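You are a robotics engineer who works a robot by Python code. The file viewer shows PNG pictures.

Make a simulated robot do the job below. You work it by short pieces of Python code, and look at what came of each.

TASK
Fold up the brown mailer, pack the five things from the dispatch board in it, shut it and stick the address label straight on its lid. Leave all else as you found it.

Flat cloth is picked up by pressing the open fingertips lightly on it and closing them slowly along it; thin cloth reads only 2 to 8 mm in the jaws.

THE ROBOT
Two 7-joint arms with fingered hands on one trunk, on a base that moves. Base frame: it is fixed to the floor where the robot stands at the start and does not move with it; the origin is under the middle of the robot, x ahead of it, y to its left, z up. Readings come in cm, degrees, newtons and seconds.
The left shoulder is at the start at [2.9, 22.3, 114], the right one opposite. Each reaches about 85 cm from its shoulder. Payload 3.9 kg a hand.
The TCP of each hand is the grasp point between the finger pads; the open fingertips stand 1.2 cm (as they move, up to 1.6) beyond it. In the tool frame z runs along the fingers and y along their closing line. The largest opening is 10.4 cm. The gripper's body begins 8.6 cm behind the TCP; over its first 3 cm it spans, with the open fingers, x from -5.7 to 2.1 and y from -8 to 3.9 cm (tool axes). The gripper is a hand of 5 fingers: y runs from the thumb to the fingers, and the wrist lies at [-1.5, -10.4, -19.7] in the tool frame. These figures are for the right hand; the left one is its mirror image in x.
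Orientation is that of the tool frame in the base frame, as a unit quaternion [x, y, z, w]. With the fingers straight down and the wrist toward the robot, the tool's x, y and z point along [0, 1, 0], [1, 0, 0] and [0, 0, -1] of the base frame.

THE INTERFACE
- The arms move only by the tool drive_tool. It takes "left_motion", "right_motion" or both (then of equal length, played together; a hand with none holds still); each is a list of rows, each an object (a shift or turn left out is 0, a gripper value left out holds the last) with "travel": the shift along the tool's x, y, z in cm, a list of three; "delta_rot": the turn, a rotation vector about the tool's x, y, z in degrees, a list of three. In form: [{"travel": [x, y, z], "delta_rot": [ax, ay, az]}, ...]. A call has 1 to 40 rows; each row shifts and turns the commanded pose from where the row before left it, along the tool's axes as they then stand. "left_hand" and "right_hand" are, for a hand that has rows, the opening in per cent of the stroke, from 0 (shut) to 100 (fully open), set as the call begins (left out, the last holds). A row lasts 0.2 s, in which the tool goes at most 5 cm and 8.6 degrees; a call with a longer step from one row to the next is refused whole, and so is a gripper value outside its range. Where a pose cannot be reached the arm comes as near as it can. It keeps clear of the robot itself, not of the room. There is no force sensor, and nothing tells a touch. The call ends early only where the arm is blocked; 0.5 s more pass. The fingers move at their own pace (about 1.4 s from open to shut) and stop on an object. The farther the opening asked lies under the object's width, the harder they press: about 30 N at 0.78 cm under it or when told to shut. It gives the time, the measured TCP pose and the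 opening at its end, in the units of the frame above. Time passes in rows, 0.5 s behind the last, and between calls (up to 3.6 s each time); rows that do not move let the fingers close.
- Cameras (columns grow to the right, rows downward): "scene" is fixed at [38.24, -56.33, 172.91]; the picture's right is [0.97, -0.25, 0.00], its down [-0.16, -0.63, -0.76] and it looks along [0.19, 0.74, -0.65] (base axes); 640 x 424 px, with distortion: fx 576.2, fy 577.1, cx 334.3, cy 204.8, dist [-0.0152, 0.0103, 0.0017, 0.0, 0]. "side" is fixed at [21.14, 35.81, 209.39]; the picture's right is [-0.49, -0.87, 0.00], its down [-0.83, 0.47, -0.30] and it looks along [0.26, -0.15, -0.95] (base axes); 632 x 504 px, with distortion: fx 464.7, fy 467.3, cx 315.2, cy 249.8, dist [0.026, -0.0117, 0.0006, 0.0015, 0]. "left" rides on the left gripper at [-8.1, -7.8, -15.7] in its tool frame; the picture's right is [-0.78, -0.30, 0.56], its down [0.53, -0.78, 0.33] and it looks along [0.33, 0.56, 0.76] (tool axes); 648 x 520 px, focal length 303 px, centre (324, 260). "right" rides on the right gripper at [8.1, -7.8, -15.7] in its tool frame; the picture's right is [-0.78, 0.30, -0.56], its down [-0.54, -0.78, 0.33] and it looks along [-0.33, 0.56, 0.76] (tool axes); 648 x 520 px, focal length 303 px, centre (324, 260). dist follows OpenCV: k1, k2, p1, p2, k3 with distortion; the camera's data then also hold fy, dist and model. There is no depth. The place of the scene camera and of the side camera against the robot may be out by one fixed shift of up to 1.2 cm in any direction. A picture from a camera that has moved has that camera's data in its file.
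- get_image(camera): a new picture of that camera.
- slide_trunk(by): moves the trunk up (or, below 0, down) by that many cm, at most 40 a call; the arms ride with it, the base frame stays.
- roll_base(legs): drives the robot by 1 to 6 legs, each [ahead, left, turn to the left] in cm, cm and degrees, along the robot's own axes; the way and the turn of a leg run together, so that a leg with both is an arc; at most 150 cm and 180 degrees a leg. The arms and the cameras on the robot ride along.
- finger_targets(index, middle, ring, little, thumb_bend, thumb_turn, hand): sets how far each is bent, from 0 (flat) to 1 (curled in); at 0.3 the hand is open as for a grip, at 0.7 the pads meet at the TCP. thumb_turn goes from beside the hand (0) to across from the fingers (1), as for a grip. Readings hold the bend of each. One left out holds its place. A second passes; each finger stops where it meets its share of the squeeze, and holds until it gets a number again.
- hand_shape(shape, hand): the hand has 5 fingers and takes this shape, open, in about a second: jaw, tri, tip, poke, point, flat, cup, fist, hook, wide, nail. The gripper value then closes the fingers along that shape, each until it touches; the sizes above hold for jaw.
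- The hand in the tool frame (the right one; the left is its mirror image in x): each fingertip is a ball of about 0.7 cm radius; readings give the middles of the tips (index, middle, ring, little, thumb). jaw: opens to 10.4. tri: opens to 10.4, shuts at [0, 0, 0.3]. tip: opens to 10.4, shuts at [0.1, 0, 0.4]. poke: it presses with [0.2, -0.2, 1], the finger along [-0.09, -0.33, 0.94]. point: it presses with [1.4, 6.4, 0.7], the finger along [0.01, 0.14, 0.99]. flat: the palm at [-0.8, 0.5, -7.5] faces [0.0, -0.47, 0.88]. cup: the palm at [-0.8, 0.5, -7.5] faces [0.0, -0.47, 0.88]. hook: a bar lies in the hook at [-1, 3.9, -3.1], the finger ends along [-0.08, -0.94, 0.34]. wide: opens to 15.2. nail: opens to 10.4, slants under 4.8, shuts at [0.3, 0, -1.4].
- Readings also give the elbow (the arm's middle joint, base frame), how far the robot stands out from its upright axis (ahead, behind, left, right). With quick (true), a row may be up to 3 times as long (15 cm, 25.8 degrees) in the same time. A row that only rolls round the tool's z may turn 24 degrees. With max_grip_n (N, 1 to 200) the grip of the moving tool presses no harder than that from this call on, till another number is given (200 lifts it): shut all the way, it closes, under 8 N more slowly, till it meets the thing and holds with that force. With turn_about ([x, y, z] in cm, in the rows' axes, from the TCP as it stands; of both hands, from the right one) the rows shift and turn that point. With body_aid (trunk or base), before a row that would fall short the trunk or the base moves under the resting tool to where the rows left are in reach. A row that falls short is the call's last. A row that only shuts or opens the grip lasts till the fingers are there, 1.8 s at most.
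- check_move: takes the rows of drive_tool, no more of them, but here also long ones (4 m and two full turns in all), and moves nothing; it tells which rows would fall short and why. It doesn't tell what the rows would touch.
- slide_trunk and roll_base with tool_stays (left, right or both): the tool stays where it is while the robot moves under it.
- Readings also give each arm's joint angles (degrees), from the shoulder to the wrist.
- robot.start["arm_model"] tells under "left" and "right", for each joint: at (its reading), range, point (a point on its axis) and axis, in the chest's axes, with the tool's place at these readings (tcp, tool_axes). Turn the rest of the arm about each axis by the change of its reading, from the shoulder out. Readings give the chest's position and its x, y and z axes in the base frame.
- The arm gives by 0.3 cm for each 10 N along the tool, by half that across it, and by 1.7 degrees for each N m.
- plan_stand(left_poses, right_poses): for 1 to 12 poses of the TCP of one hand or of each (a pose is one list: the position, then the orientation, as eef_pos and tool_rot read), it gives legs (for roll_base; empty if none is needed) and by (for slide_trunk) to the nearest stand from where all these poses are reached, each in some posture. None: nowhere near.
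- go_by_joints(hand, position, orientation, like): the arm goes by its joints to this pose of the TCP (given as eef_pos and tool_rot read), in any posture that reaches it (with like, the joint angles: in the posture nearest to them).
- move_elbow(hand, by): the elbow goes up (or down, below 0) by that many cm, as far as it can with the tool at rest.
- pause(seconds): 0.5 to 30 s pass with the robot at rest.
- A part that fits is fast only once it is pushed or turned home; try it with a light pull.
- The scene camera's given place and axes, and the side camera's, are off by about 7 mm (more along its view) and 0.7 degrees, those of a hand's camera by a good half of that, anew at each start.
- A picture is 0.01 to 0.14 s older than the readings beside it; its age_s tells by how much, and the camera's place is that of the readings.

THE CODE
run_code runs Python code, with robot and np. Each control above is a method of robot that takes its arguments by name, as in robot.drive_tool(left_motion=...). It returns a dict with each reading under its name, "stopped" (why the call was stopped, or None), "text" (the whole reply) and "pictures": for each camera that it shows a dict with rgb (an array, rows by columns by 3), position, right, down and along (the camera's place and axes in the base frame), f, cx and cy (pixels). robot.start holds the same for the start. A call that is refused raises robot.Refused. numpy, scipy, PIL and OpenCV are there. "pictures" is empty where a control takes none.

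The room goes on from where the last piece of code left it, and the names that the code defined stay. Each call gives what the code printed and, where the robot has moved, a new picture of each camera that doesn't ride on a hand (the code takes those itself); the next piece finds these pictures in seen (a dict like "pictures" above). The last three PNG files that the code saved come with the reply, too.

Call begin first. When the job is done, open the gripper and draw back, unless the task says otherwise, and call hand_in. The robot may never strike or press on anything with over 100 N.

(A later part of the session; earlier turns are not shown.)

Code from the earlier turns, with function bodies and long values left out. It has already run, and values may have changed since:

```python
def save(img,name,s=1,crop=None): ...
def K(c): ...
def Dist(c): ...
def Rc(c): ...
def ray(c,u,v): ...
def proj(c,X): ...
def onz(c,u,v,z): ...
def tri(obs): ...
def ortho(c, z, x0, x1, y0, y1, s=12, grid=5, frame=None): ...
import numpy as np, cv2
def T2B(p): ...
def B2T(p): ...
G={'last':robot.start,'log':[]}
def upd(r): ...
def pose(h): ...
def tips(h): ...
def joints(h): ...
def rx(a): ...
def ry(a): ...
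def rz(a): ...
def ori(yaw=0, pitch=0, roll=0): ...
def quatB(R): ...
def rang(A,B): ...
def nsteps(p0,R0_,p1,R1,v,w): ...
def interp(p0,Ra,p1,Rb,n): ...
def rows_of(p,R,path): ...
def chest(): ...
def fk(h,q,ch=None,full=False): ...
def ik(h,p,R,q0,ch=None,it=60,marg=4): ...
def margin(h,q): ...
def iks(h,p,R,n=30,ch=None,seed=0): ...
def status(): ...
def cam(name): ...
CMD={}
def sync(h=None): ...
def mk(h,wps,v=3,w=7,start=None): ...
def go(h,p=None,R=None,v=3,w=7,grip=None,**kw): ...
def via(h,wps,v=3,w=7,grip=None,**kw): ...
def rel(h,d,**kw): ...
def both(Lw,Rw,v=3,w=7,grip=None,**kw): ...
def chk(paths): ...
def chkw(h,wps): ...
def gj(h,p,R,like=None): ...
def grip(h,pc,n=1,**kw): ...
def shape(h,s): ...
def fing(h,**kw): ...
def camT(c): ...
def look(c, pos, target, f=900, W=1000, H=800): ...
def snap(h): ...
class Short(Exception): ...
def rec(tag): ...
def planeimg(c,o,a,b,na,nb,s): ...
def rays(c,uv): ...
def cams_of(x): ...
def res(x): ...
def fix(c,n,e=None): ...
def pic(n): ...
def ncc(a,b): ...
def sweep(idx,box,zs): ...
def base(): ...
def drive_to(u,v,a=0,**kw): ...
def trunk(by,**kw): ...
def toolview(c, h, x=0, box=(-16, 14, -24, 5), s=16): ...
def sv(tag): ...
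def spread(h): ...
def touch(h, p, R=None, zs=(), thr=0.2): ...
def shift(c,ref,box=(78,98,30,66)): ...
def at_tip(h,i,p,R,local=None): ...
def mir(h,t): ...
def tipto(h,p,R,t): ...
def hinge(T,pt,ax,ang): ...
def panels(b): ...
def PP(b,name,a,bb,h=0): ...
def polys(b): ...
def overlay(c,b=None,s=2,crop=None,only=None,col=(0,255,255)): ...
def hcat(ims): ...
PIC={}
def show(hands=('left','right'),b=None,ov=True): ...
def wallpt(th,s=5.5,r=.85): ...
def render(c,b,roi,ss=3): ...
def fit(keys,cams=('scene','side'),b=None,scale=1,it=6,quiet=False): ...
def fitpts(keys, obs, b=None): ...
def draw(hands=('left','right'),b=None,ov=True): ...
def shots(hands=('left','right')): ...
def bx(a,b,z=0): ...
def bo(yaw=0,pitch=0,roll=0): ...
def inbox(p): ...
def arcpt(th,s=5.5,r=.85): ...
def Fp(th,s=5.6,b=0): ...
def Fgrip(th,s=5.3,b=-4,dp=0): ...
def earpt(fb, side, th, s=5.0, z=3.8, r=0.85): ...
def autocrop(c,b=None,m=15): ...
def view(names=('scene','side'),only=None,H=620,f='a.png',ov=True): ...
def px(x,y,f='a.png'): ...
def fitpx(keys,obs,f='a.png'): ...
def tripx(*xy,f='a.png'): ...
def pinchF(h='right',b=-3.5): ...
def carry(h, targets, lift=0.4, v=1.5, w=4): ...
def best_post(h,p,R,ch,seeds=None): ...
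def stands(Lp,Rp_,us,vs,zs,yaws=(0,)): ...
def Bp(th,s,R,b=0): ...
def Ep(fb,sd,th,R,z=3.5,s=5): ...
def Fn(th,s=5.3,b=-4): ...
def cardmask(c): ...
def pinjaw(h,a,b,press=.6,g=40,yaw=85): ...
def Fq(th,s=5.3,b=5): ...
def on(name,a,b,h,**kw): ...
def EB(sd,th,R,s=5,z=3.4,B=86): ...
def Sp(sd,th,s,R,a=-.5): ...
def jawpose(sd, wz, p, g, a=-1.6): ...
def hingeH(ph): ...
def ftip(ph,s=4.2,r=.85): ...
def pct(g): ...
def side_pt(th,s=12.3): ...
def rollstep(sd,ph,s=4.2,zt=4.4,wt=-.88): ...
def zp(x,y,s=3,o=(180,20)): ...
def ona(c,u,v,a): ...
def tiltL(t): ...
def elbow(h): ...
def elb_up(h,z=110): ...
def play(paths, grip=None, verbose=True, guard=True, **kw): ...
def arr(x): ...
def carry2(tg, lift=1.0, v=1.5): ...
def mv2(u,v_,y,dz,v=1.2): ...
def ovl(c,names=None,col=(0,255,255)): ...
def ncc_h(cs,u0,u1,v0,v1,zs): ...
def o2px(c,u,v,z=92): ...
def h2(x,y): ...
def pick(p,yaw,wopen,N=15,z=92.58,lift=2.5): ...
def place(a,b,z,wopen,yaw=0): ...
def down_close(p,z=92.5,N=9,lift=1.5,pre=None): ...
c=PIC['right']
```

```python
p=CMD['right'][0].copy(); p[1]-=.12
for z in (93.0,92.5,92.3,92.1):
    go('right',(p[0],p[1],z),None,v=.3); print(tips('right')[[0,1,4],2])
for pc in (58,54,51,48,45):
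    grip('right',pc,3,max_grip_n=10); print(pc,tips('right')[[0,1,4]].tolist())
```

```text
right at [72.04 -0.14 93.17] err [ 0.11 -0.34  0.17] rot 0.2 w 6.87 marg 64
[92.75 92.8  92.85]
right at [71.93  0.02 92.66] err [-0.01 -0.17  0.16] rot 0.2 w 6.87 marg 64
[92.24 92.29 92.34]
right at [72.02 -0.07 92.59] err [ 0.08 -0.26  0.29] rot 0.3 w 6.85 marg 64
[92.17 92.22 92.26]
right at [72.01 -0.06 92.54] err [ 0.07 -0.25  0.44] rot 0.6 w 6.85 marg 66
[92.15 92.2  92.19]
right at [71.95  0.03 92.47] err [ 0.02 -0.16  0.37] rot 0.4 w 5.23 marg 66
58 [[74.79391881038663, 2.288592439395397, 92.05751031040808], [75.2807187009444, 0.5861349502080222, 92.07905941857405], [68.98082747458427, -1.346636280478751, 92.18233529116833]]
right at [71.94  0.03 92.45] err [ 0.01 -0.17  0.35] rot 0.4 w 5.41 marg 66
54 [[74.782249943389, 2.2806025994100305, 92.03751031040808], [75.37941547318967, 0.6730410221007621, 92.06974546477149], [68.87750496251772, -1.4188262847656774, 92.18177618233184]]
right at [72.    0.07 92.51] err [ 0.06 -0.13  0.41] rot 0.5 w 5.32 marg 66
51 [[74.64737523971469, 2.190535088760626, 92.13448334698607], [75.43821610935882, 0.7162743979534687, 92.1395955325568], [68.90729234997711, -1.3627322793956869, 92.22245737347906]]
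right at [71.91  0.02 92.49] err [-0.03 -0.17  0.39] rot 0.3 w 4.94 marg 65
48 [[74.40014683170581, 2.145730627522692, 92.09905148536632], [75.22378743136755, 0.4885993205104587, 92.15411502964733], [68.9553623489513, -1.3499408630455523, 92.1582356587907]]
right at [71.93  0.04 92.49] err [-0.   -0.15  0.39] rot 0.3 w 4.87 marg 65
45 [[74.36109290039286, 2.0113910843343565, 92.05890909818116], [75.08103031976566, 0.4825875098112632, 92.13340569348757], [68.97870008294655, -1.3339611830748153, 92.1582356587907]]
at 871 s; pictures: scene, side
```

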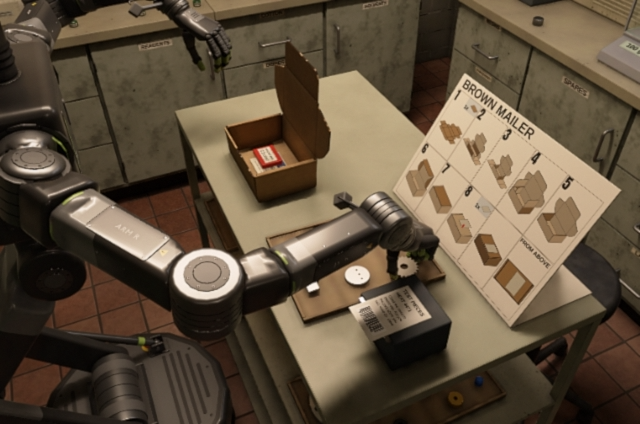

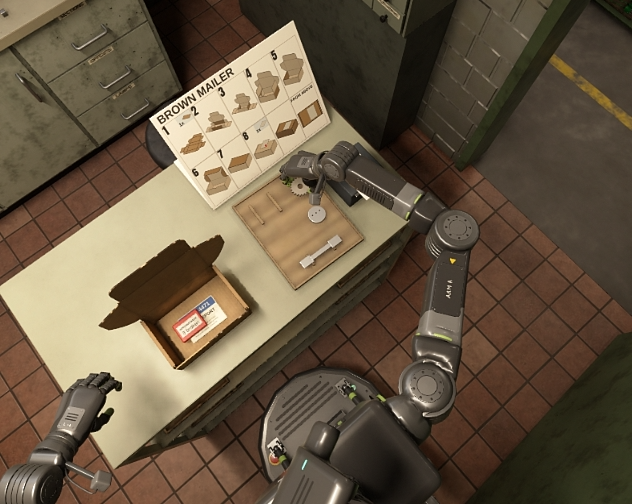

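```python
grip('right',42,3)
shots(); A=[look(PIC['right'],None,CMD['right'][0]-[0,0,.5],1100,600,500)['rgb']]
rel('right',(0,0,1.1),v=.3)
for i in range(3):
    grip('right',42,3,verbose=False); print(G['last']['clock'],G['last']['right_width'])
shots(); A+=[look(PIC['right'],None,CMD['right'][0]-[0,0,.5],1100,600,500)['rgb'],look(PIC['left'],None,CMD['right'][0]-[0,0,1],4500,600,500)['rgb']]
save(np.hstack(A),'a.png')
```

```text
right at [71.92  0.03 92.47] err [-0.01 -0.16  0.37] rot 0.3 w 4.74 marg 65
right at [72.02 -0.09 93.32] err [ 0.09 -0.28  0.12] rot 0.3 w 3.75 marg 64
874.2 4.43
874.9 4.43
875.6 4.43
at 876 s; pictures: scene, side, a.png
```

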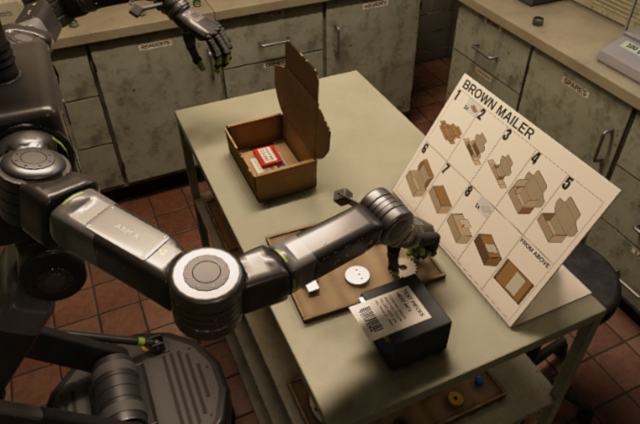

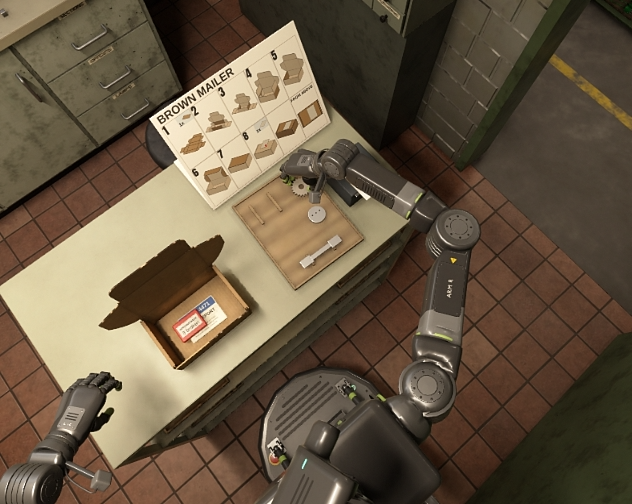

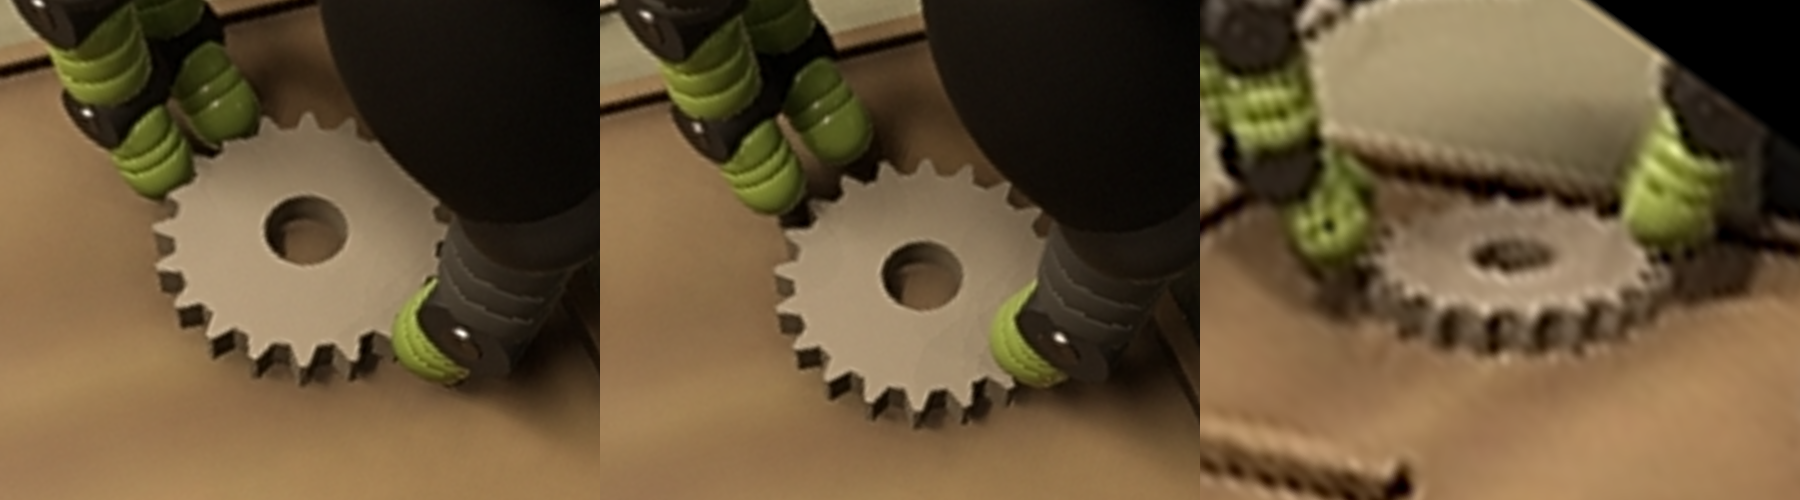

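```python
go('right',(70,2,100),None,v=1.5)
go('right',(56,22,104),ori(0,0),v=2.5)
shape('right','nail')
go('left',(50,47,103),ori(-70,35),v=2.5)
A=[]
for pc in (75,65,60,55,50,46,40,30):
    grip('right',pc,4,verbose=False,max_grip_n=15); t=G['last']['right_fingertips']; print(pc,G['last']['right_width'],t[0],t[1],t[4],G['last']['right_bend'])
    A.append(look(pic('left'),None,pose('right')[0]+[0,0,1],1200,460,400)['rgb'])
save(np.vstack([np.hstack(A[:4]),np.hstack(A[4:])]),'a.png')
```

```text
right at [70.12  1.67 99.99] err [ 0.12 -0.33 -0.01] rot 0.4 w 4.43 marg 56
right at [ 56.07  21.69 104.08] err [ 0.07 -0.31  0.08] rot 0.4 w 4.43 marg 16
left at [ 49.87  47.25 103.11] err [-0.13  0.25  0.11] rot 0.3 w 3.42 marg 15
75 7.84 [0.09, 4.61, 0.38] [-0.93, -0.52, -4.71] [-0.03, -4.71, 0.3] [0.4, 0.93, 0.95, 0.96, 0.39, 0.99]
65 6.83 [0.11, 4.09, 0.01] [-0.93, -0.52, -4.71] [-0.13, -4.12, 0.02] [0.45, 0.93, 0.95, 0.96, 0.42, 1.0]
60 6.18 [-0.04, 3.77, -0.29] [-0.93, -0.44, -4.78] [-0.12, -3.78, -0.41] [0.49, 0.93, 0.96, 0.97, 0.38, 1.0]
55 5.62 [0.01, 3.51, -0.7] [-0.84, -0.45, -4.69] [-0.07, -3.56, -0.74] [0.53, 0.93, 0.96, 0.96, 0.38, 1.0]
50 5.25 [0.01, 3.36, -1.09] [-0.84, -0.45, -4.69] [-0.06, -3.44, -1.22] [0.57, 0.93, 0.95, 0.96, 0.38, 1.0]
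46 4.77 [0.12, 3.1, -1.43] [-0.84, -0.45, -4.69] [0.05, -3.21, -1.4] [0.6, 0.93, 0.95, 0.96, 0.39, 1.0]
40 4.2 [0.04, 2.79, -1.39] [-0.84, -0.45, -4.69] [0.09, -2.71, -1.54] [0.64, 0.93, 0.95, 0.96, 0.42, 1.0]
30 3.1 [0.23, 2.35, -1.36] [-0.84, -0.45, -4.69] [0.22, -2.34, -1.53] [0.7, 0.93, 0.95, 0.96, 0.5, 1.0]
at 896 s; pictures: scene, side, a.png
```

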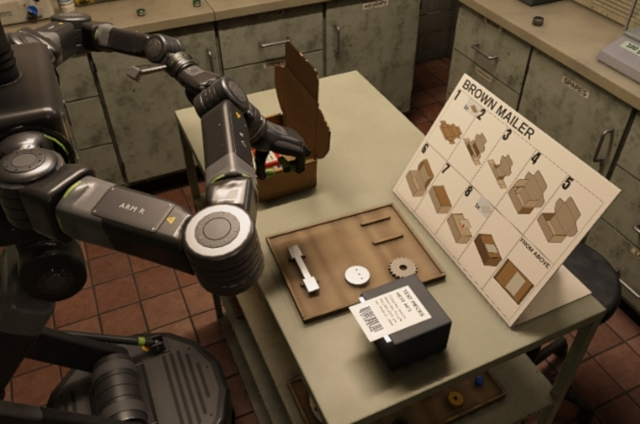

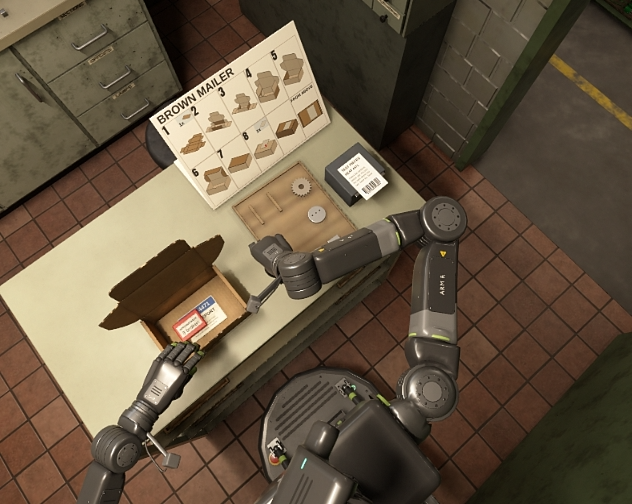

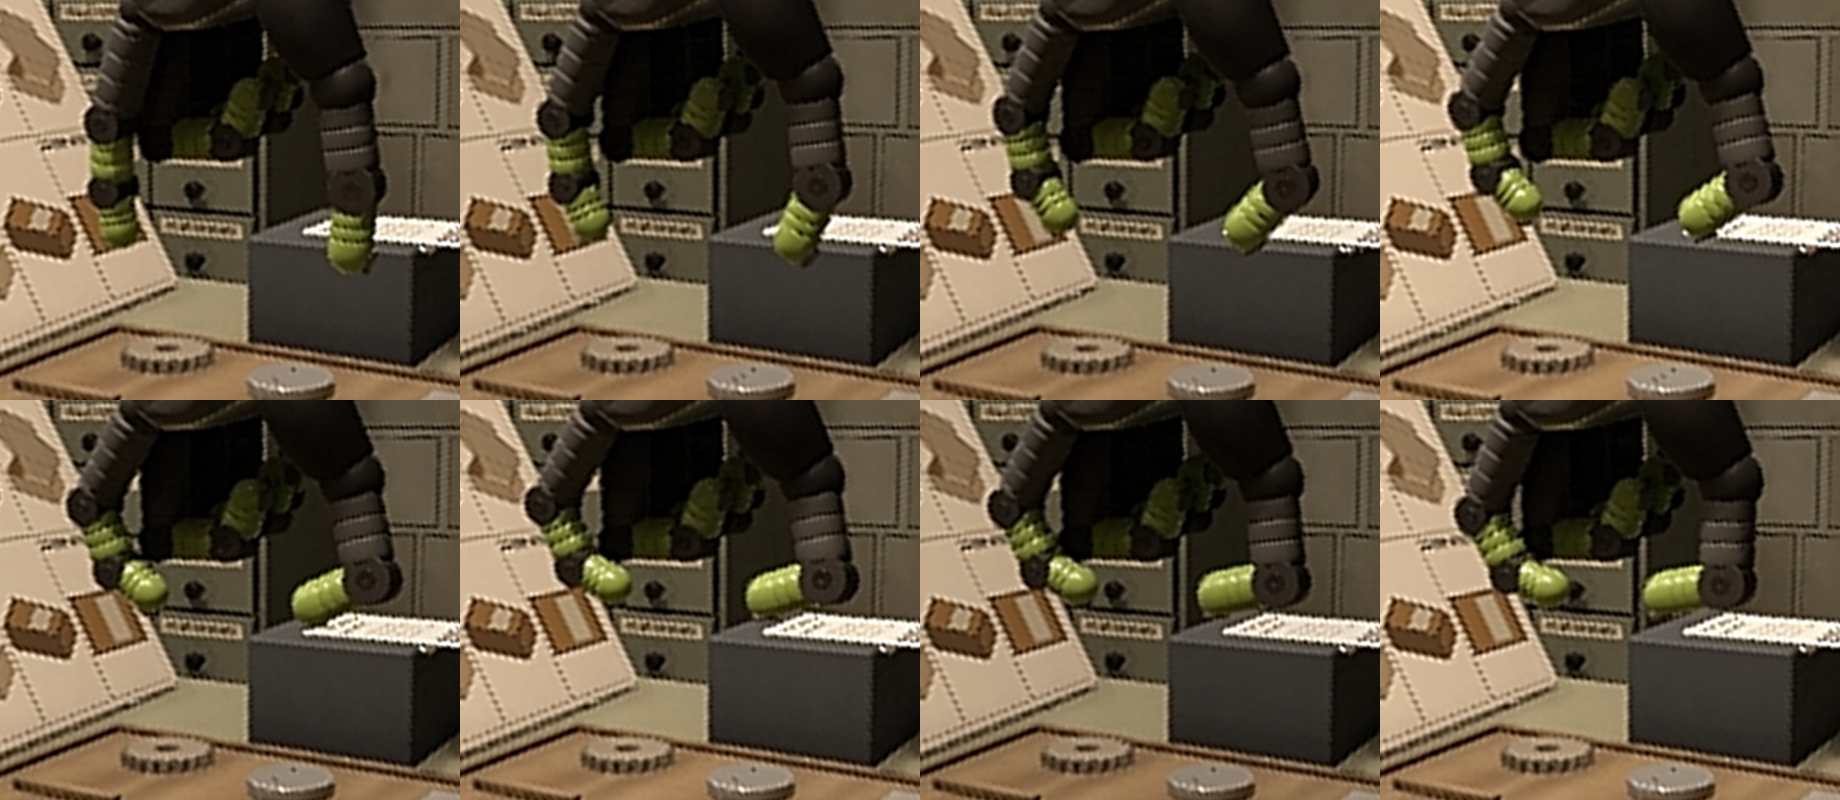

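```python
go('right',(63,12,98),ori(25,0),v=2.5,grip=58)
grip('right',70,3,verbose=False)
NH={}
for pc,z0 in[(58,92.5),(54,92.0),(50,91.6),(46,91.1),(42,91.0)]:
    go('right',(63,12,z0+.5),None,v=.8,verbose=False); grip('right',pc+5,2,verbose=False); grip('right',pc,4,verbose=False)
    out=[]
    for z in np.arange(z0,z0-1.7,-.2):
        go('right',(63,12,z),None,v=.3,verbose=False); p=pose('right')[0]; out.append((round(z,2),round(p[2]-z,2)))
        if len(out)>1 and out[-1][1]>out[0][1]+.22: break
    t=tips('right'); print(pc,G['last']['right_width'],out,p[2].round(2),t[[0,4],2].round(2)); NH[pc]=p[2]
go('right',(63,12,94),None,v=1)
```

```text
right at [62.99 11.64 98.06] err [-0.01 -0.36  0.06] rot 0.5 w 5.98 marg 36
58 6.03 [(np.float64(92.5), np.float64(0.04)), (np.float64(92.3), np.float64(0.1)), (np.float64(92.1), np.float64(0.0)), (np.float64(91.9), np.float64(0.06)), (np.float64(91.7), np.float64(0.01)), (np.float64(91.5), np.float64(0.15)), (np.float64(91.3), np.float64(0.33))] 91.63 [92.08 92.17]
54 5.55 [(np.float64(92.0), np.float64(0.2)), (np.float64(91.8), np.float64(0.21)), (np.float64(91.6), np.float64(0.03)), (np.float64(91.4), np.float64(-0.03)), (np.float64(91.2), np.float64(0.14)), (np.float64(91.0), np.float64(0.31)), (np.float64(90.8), np.float64(0.51))] 91.31 [92.2  92.16]
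50 5.25 [(np.float64(91.6), np.float64(0.03)), (np.float64(91.4), np.float64(0.14)), (np.float64(91.2), np.float64(0.01)), (np.float64(91.0), np.float64(0.13)), (np.float64(90.8), np.float64(0.3))] 91.1 [92.25 92.39]
46 4.75 [(np.float64(91.1), np.float64(0.21)), (np.float64(90.9), np.float64(0.14)), (np.float64(90.7), np.float64(0.12)), (np.float64(90.5), np.float64(0.21)), (np.float64(90.3), np.float64(0.39)), (np.float64(90.1), np.float64(0.58))] 90.68 [92.09 92.25]
42 4.35 [(np.float64(91.0), np.float64(0.22)), (np.float64(90.8), np.float64(0.1)), (np.float64(90.6), np.float64(0.08)), (np.float64(90.4), np.float64(0.24)), (np.float64(90.2), np.float64(0.35)), (np.float64(90.0), np.float64(0.54))] 90.54 [91.94 91.96]
right at [63.04 11.77 93.97] err [ 0.04 -0.23 -0.03] rot 0.1 w 4.4 marg 37
at 934 s; pictures: scene, side
```

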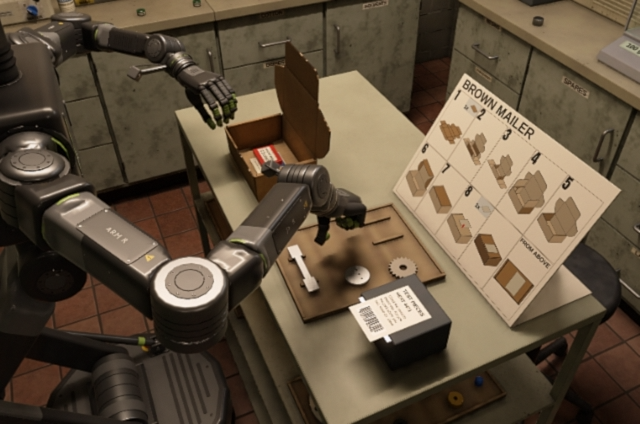

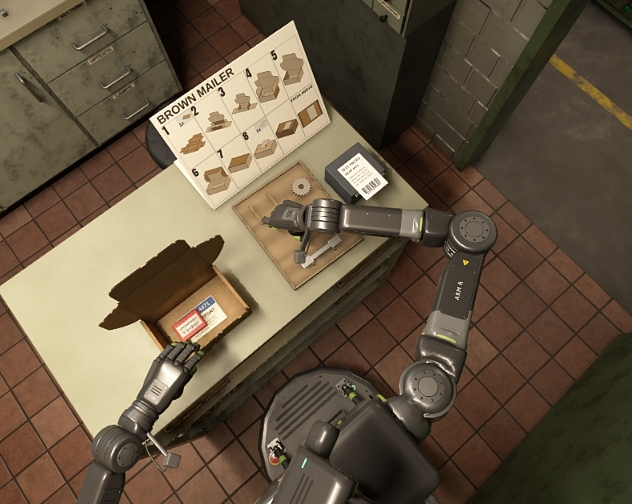

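```python
go('right',(62.85,2.1,95),ori(20,0),v=2,grip=57)
go('right',(62.85,2.1,92.8),None,v=.8)
shots(); c=PIC['right']; print(tips('right')[[0,4]])
save(np.hstack([ortho(c,91.95,55,70,-7,8,50,1),look(PIC['scene'],None,(63,0,95),3500,750,750)['rgb']]),'a.png')
```

```text
right at [62.87  1.94 94.97] err [ 0.02 -0.16 -0.03] rot 0.4 w 5.94 marg 43
right at [63.07  1.76 92.93] err [ 0.22 -0.34  0.13] rot 0.2 w 5.94 marg 44
[[66.39  3.02 93.5 ]
 [59.57  0.5  93.44]]
at 937 s; pictures: scene, side, a.png
```

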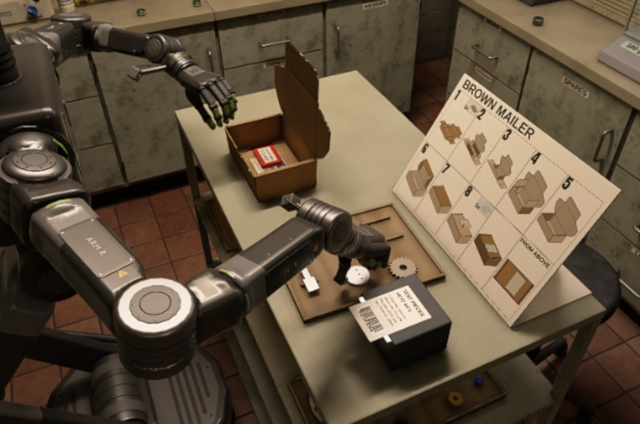

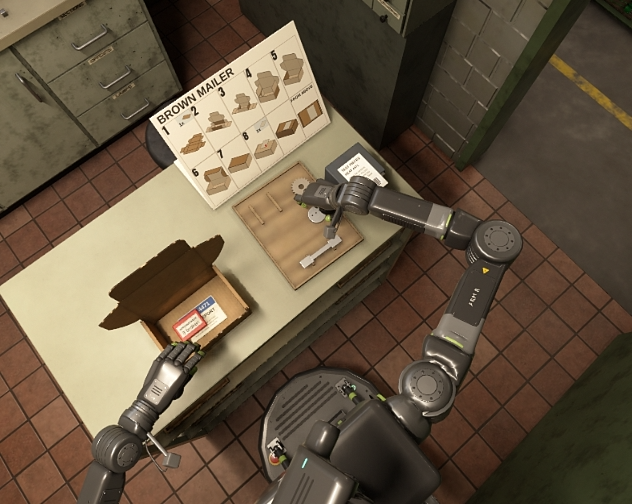

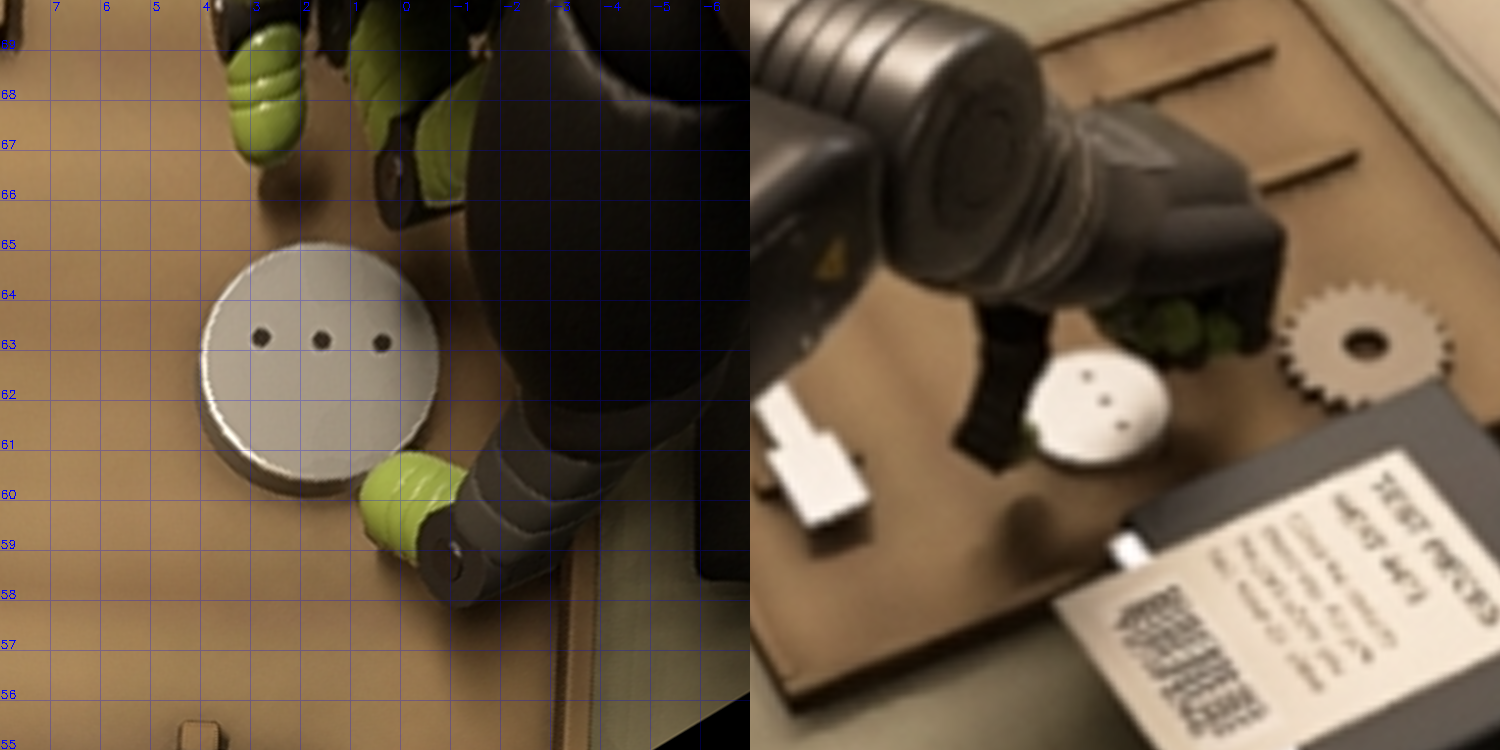

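```python
def nailgrab(pc_z,cmdxy,N=6,lift=1.6):
    x,y=cmdxy
    for pc,z in pc_z:
        go('right',(x,y,z),None,v=.25,grip=pc,max_grip_n=N,verbose=False); grip('right',pc,2,verbose=False)
        print(pc,z,pose('right')[0].round(2),G['last']['right_width'],tips('right')[[0,4],2].round(2))
    shots(); A=[look(PIC['right'],None,CMD['right'][0]+[0,0,1],1100,600,500)['rgb']]
    rel('right',(0,0,lift),v=.4)
    for i in range(3):
        grip('right',pc,3,verbose=False); print(G['last']['clock'],G['last']['right_width'],tips('right')[[0,4],2].round(2))
    shots(); A+=[look(PIC['right'],None,CMD['right'][0]+[0,0,1],1100,600,500)['rgb'],look(PIC['left'],None,CMD['right'][0]+[0,0,1],3000,600,500)['rgb']]
    save(np.hstack(A),'a.png')
nailgrab([(57,91.5),(53,91.05),(48,90.65),(44,90.4),(0,90.35),(0,90.35)],(62.65,1.95),N=7)
```

```text
57 91.5 [62.75  1.85 91.6 ] 5.88 [92.17 92.28]
53 91.05 [62.77  1.77 91.22] 5.38 [92.1  92.15]
48 90.65 [62.8   1.73 90.9 ] 5.13 [92.16 92.12]
44 90.4 [62.71  1.73 90.8 ] 5.05 [92.07 92.1 ]
0 90.35 [62.72  1.74 90.79] 5.05 [92.02 92.09]
0 90.35 [62.72  1.74 90.79] 5.05 [92.02 92.09]
right at [62.68  1.67 91.97] err [ 0.03 -0.28  0.02] rot 0.1 w 5.06 marg 44
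947.2 5.07 [93.18 93.27]
947.9 5.07 [93.18 93.27]
948.6 5.07 [93.18 93.27]
at 949 s; pictures: scene, side, a.png
```

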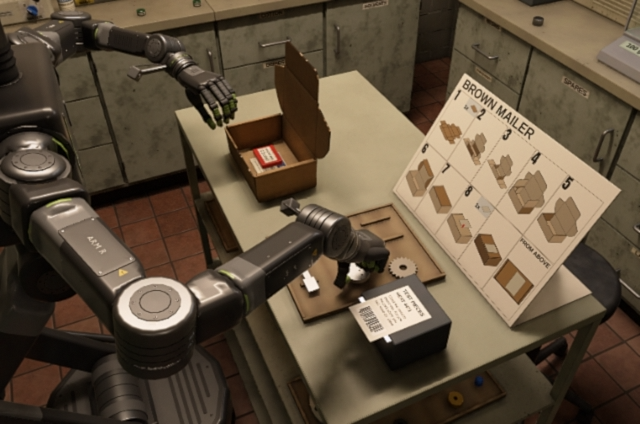

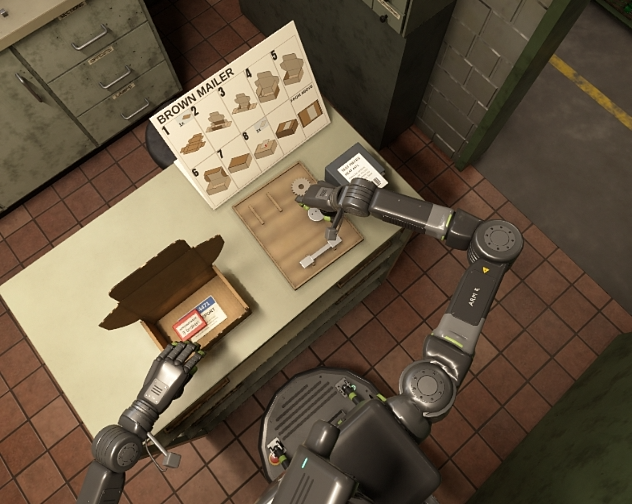

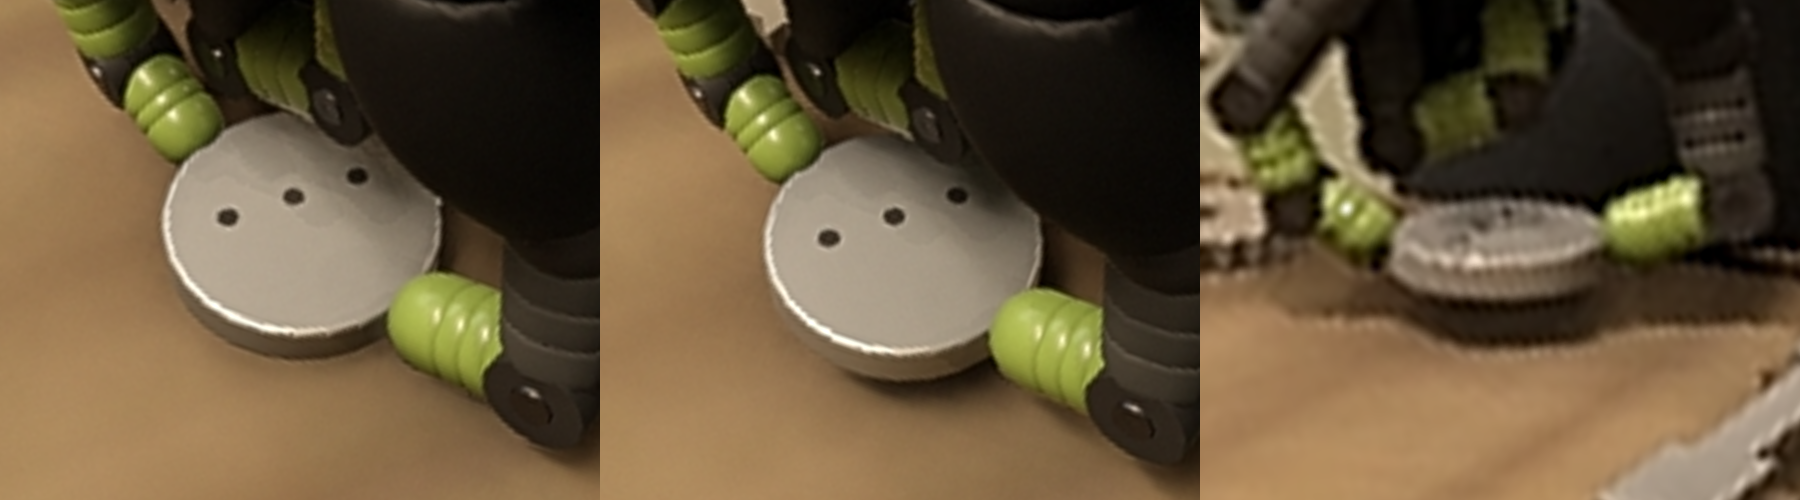

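```python
def watch(n=3,pc=0,N=None,f=3000):
    for i in range(n):
        grip('right',pc,4,verbose=False,**({} if N is None else dict(max_grip_n=N))); print(G['last']['clock'],G['last']['right_width'],tips('right')[[0,4],2].round(2))
    shots(); save(np.hstack([look(PIC['right'],None,CMD['right'][0]+[0,0,1],1100,600,500)['rgb'],look(PIC['left'],None,CMD['right'][0]+[0,0,1],f,600,500)['rgb'],look(PIC['scene'],None,CMD['right'][0]+[0,0,1],5000,600,500)['rgb']]),'a.png')
watch(4,0,12)
```

```text
949.5 5.06 [93.18 93.19]
950.4 5.07 [93.18 93.19]
951.3 5.11 [93.17 93.23]
952.2 5.11 [93.17 93.23]
at 952 s; pictures: scene, side, a.png
```

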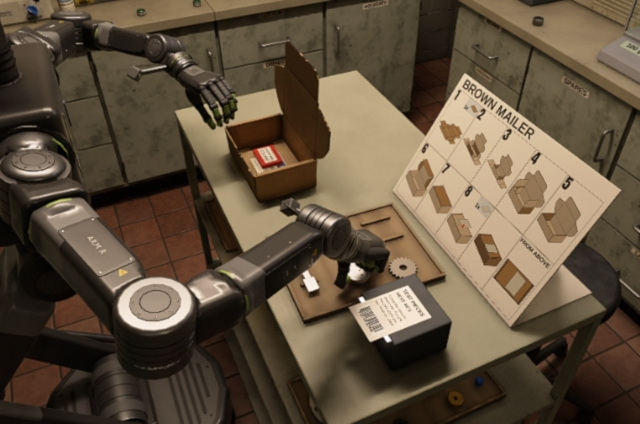

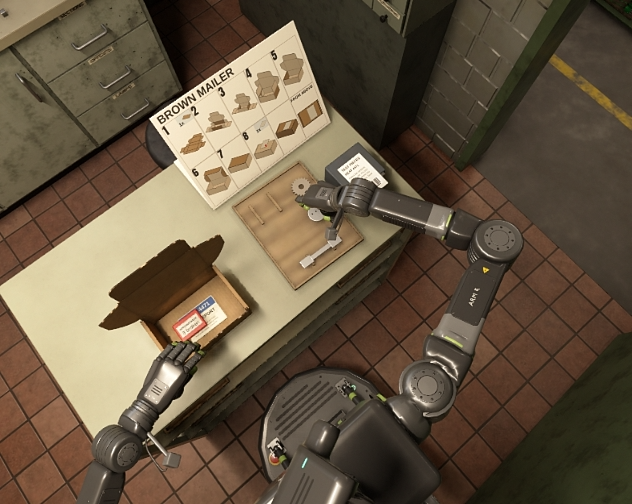

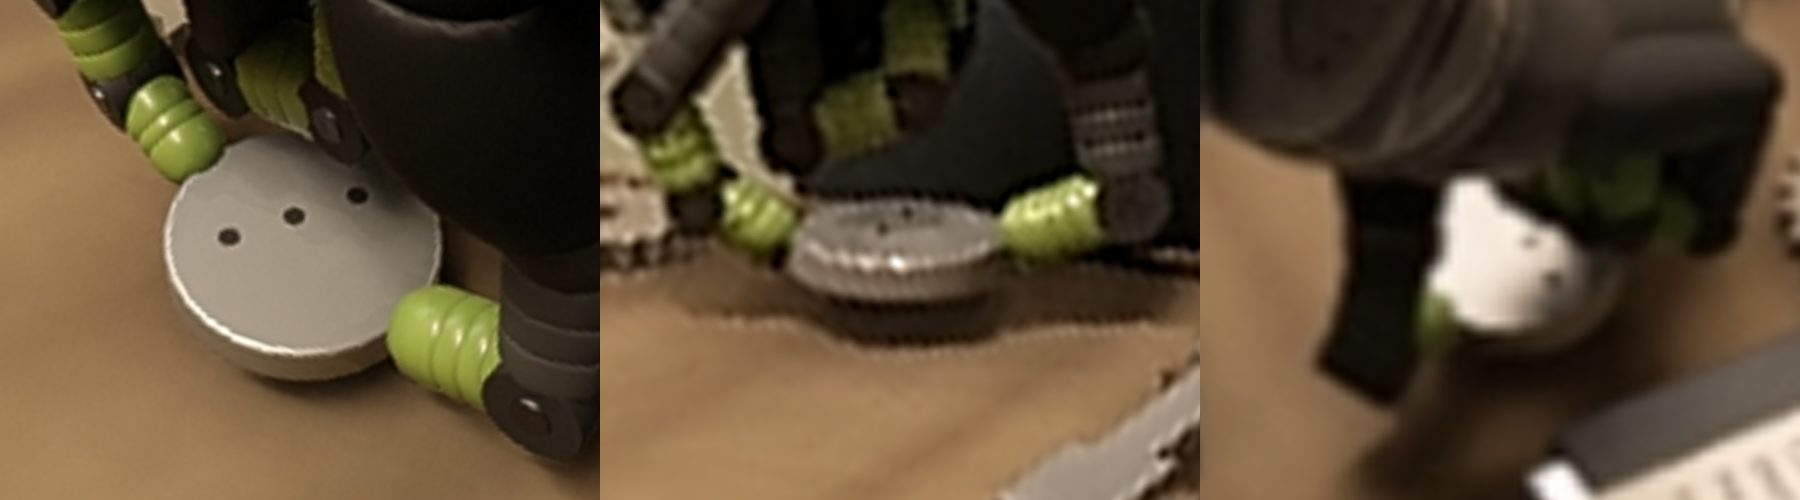

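```python
go('left',(48,64,107),ori(-55,15),v=2.5)
via('right',[((62.5,3,94),None),((59.5,20,94.5),None),((59.2,24,99.5),None)],v=1.2)
print(G['last']['right_width'])
via('right',[((59.5,bx(0,-3.4,0)[1],99.5),None),(bx(.3,-3.4,7),None)],v=1.2)
print(G['last']['right_width'])
shots(); view(['scene','right','left'])
```

```text
left at [ 48.17  64.02 107.1 ] err [0.17 0.02 0.1 ] rot 0.4 w 3.42 marg 16
right at [59.3  23.97 99.55] err [ 0.1  -0.03  0.05] rot 0.1 w 5.09 marg 24
5.09
right at [60.36 38.27 97.51] err [ 0.04 -0.4  -0.04] rot 0.2 w 5.09 marg 36
5.09
at 965 s; pictures: scene, side, a.png
```

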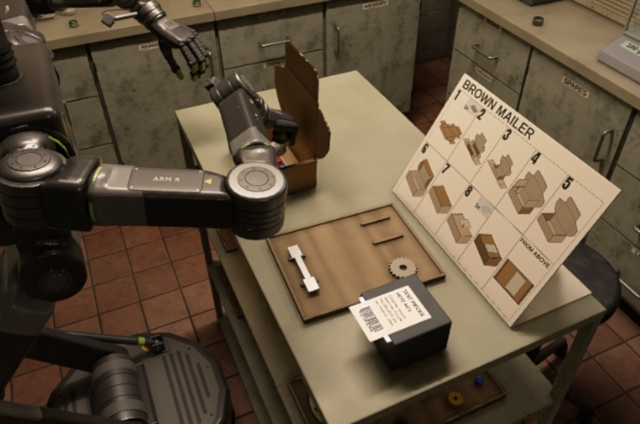

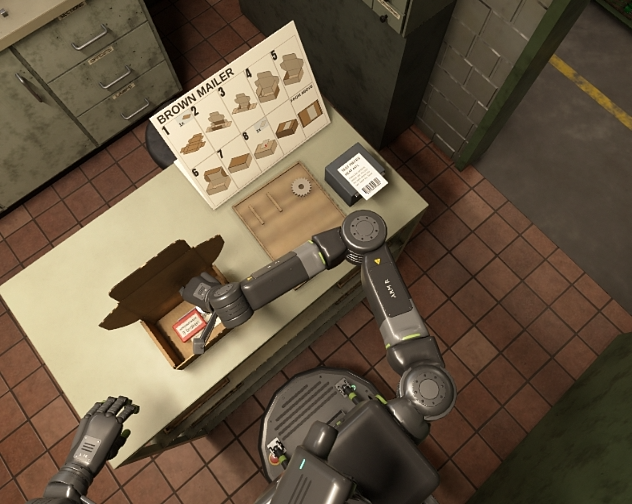

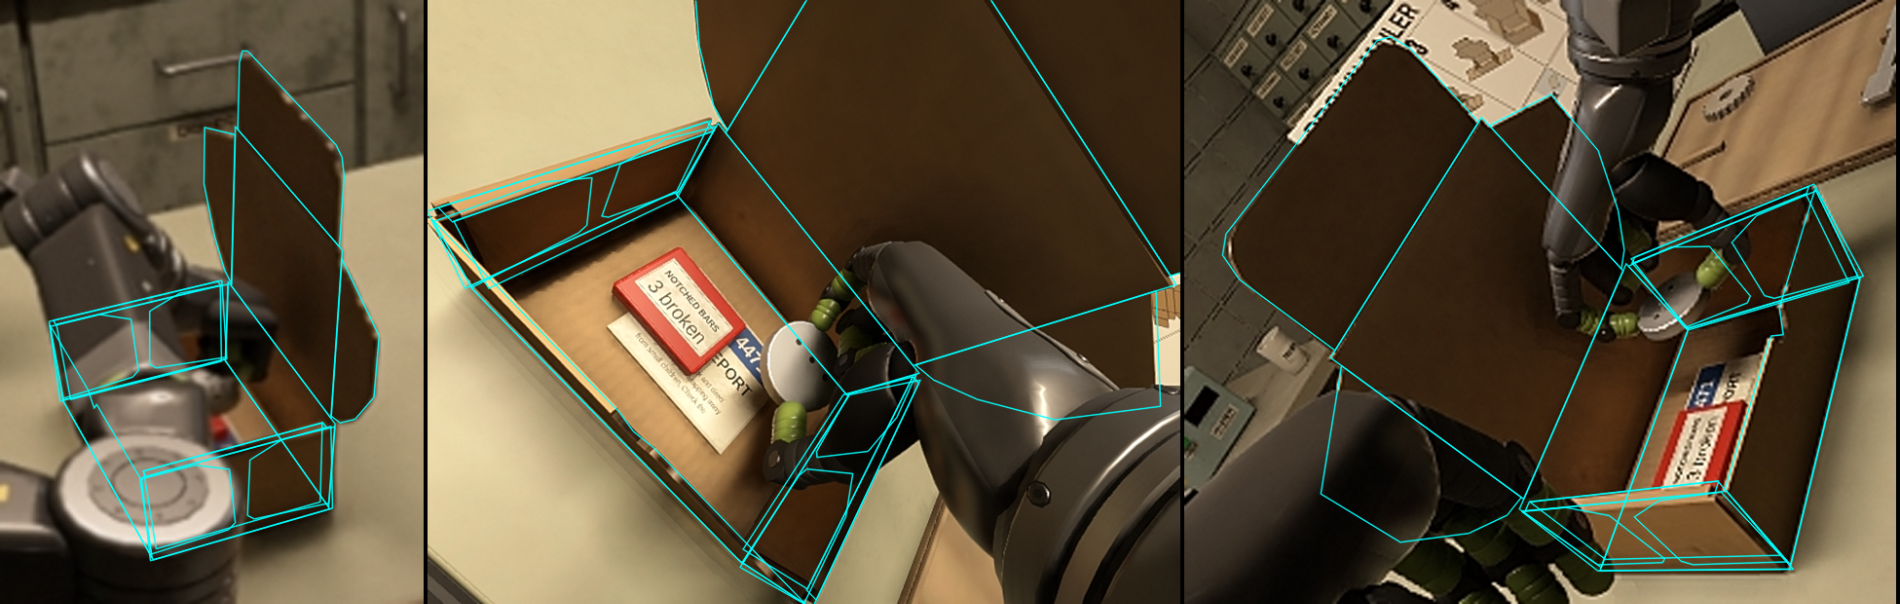

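```python
go('right',bx(.3,-3.2,2.5),None,v=.8)
go('right',bx(.3,-3.2,.5),None,v=.4)
shots(); view(['scene','right','left'],ov=False)
go('right',bx(.3,-3.2,1.0),None,v=.25,grip=57); grip('right',57,3)
go('right',bx(.3,-3.2,3),None,v=.5); go('right',bx(0,-3.2,10),None,v=1.2)
save(pic('right')['rgb'],'b.png',1.5)
```

```text
right at [60.53 38.47 93.14] err [ 0.21 -0.4   0.09] rot 0.1 w 1.81 marg 37
right at [60.45 38.65 91.34] err [ 0.14 -0.22  0.29] rot 0.2 w 0.0 marg 38
right at [60.39 38.61 91.45] err [ 0.08 -0.26 -0.1 ] rot 0.2 w 5.89 marg 38
right at [60.38 38.58 91.49] err [ 0.06 -0.29 -0.06] rot 0.2 w 5.89 marg 38
right at [60.34 38.48 93.66] err [ 0.02 -0.39  0.11] rot 0.2 w 5.89 marg 37
right at [ 59.93  38.55 100.8 ] err [-0.08 -0.31  0.25] rot 0.2 w 5.89 marg 35
at 973 s; pictures: scene, side, a.png, b.png
```

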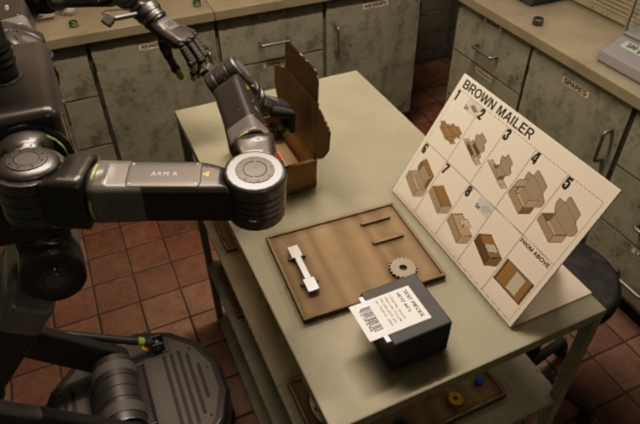

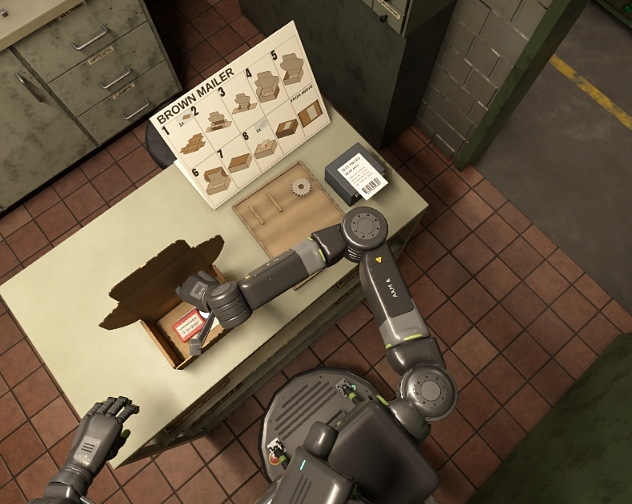

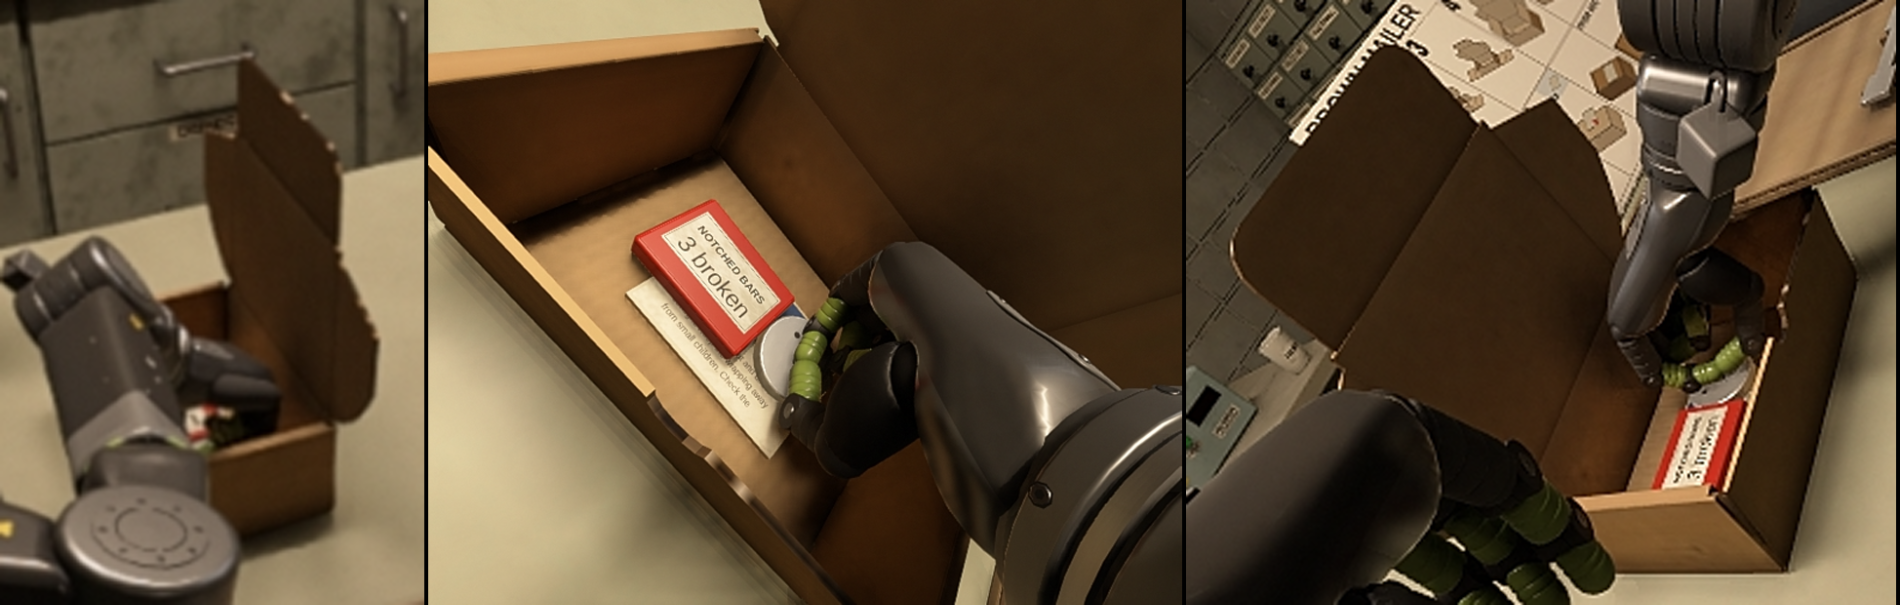

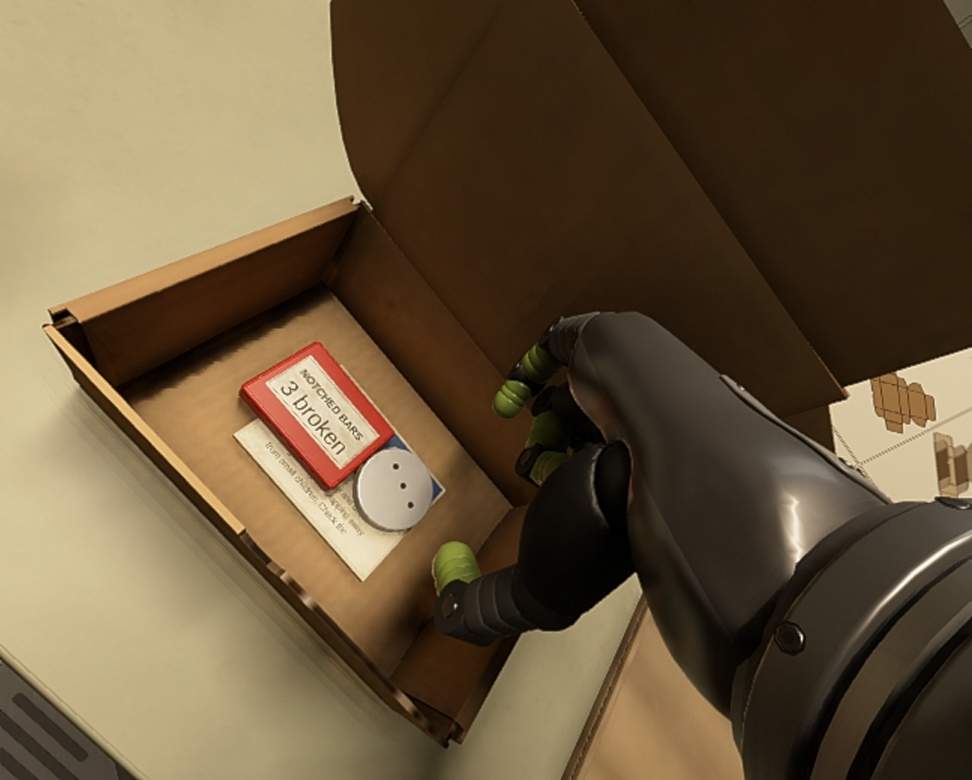

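```python
go('right',(58.7,36,101.5),None,v=1.5)
go('right',(58.7,20,101.5),None,v=2.5)
shape('right','tri')
go('right',(70,3,101),ori(25,0),v=2.5,grip=66)
go('right',(71.8,0.2,96),ori(25,0),v=1.5)
go('right',(71.8,0.2,93.3),None,v=1)
go('right',(71.8,0.2,92.45),None,v=.4)
grip('right',51,4,max_grip_n=5)
via('right',[((68,2.6,92.45),None),((63.8,6.5,92.45),None)],v=.6)
grip('right',66,3); rel('right',(0,0,2),v=1)
shots(); c=PIC['right']
save(np.hstack([ortho(c,91.85,56,71,-1,14,50,1),look(c,None,(63.8,6.5,91.5),1900,750,750)['rgb']]),'a.png'); cG=c
```

```text
right at [ 58.74  35.57 101.46] err [ 0.04 -0.43 -0.04] rot 0.3 w 5.89 marg 30
right at [ 58.82  19.76 101.43] err [ 0.12 -0.24 -0.07] rot 0.2 w 5.89 marg 23
right at [ 70.21   2.69 100.77] err [ 0.21 -0.31 -0.23] rot 0.2 w 6.94 marg 54
right at [71.98 -0.23 95.87] err [ 0.18 -0.43 -0.13] rot 0.0 w 6.94 marg 60
right at [71.77 -0.08 93.36] err [-0.03 -0.28  0.06] rot 0.2 w 6.94 marg 63
right at [72.03 -0.22 92.5 ] err [ 0.23 -0.42  0.05] rot 0.1 w 6.93 marg 64
right at [72.01 -0.19 92.5 ] err [ 0.21 -0.39  0.05] rot 0.2 w 5.12 marg 64
right at [63.86  6.16 92.48] err [ 0.06 -0.34  0.03] rot 0.1 w 5.31 marg 44
right at [63.9   6.15 92.51] err [ 0.1  -0.35  0.06] rot 0.1 w 6.87 marg 44
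right at [63.91  6.05 94.49] err [ 0.11 -0.45  0.04] rot 0.1 w 6.87 marg 44
at 991 s; pictures: scene, side, a.png
```

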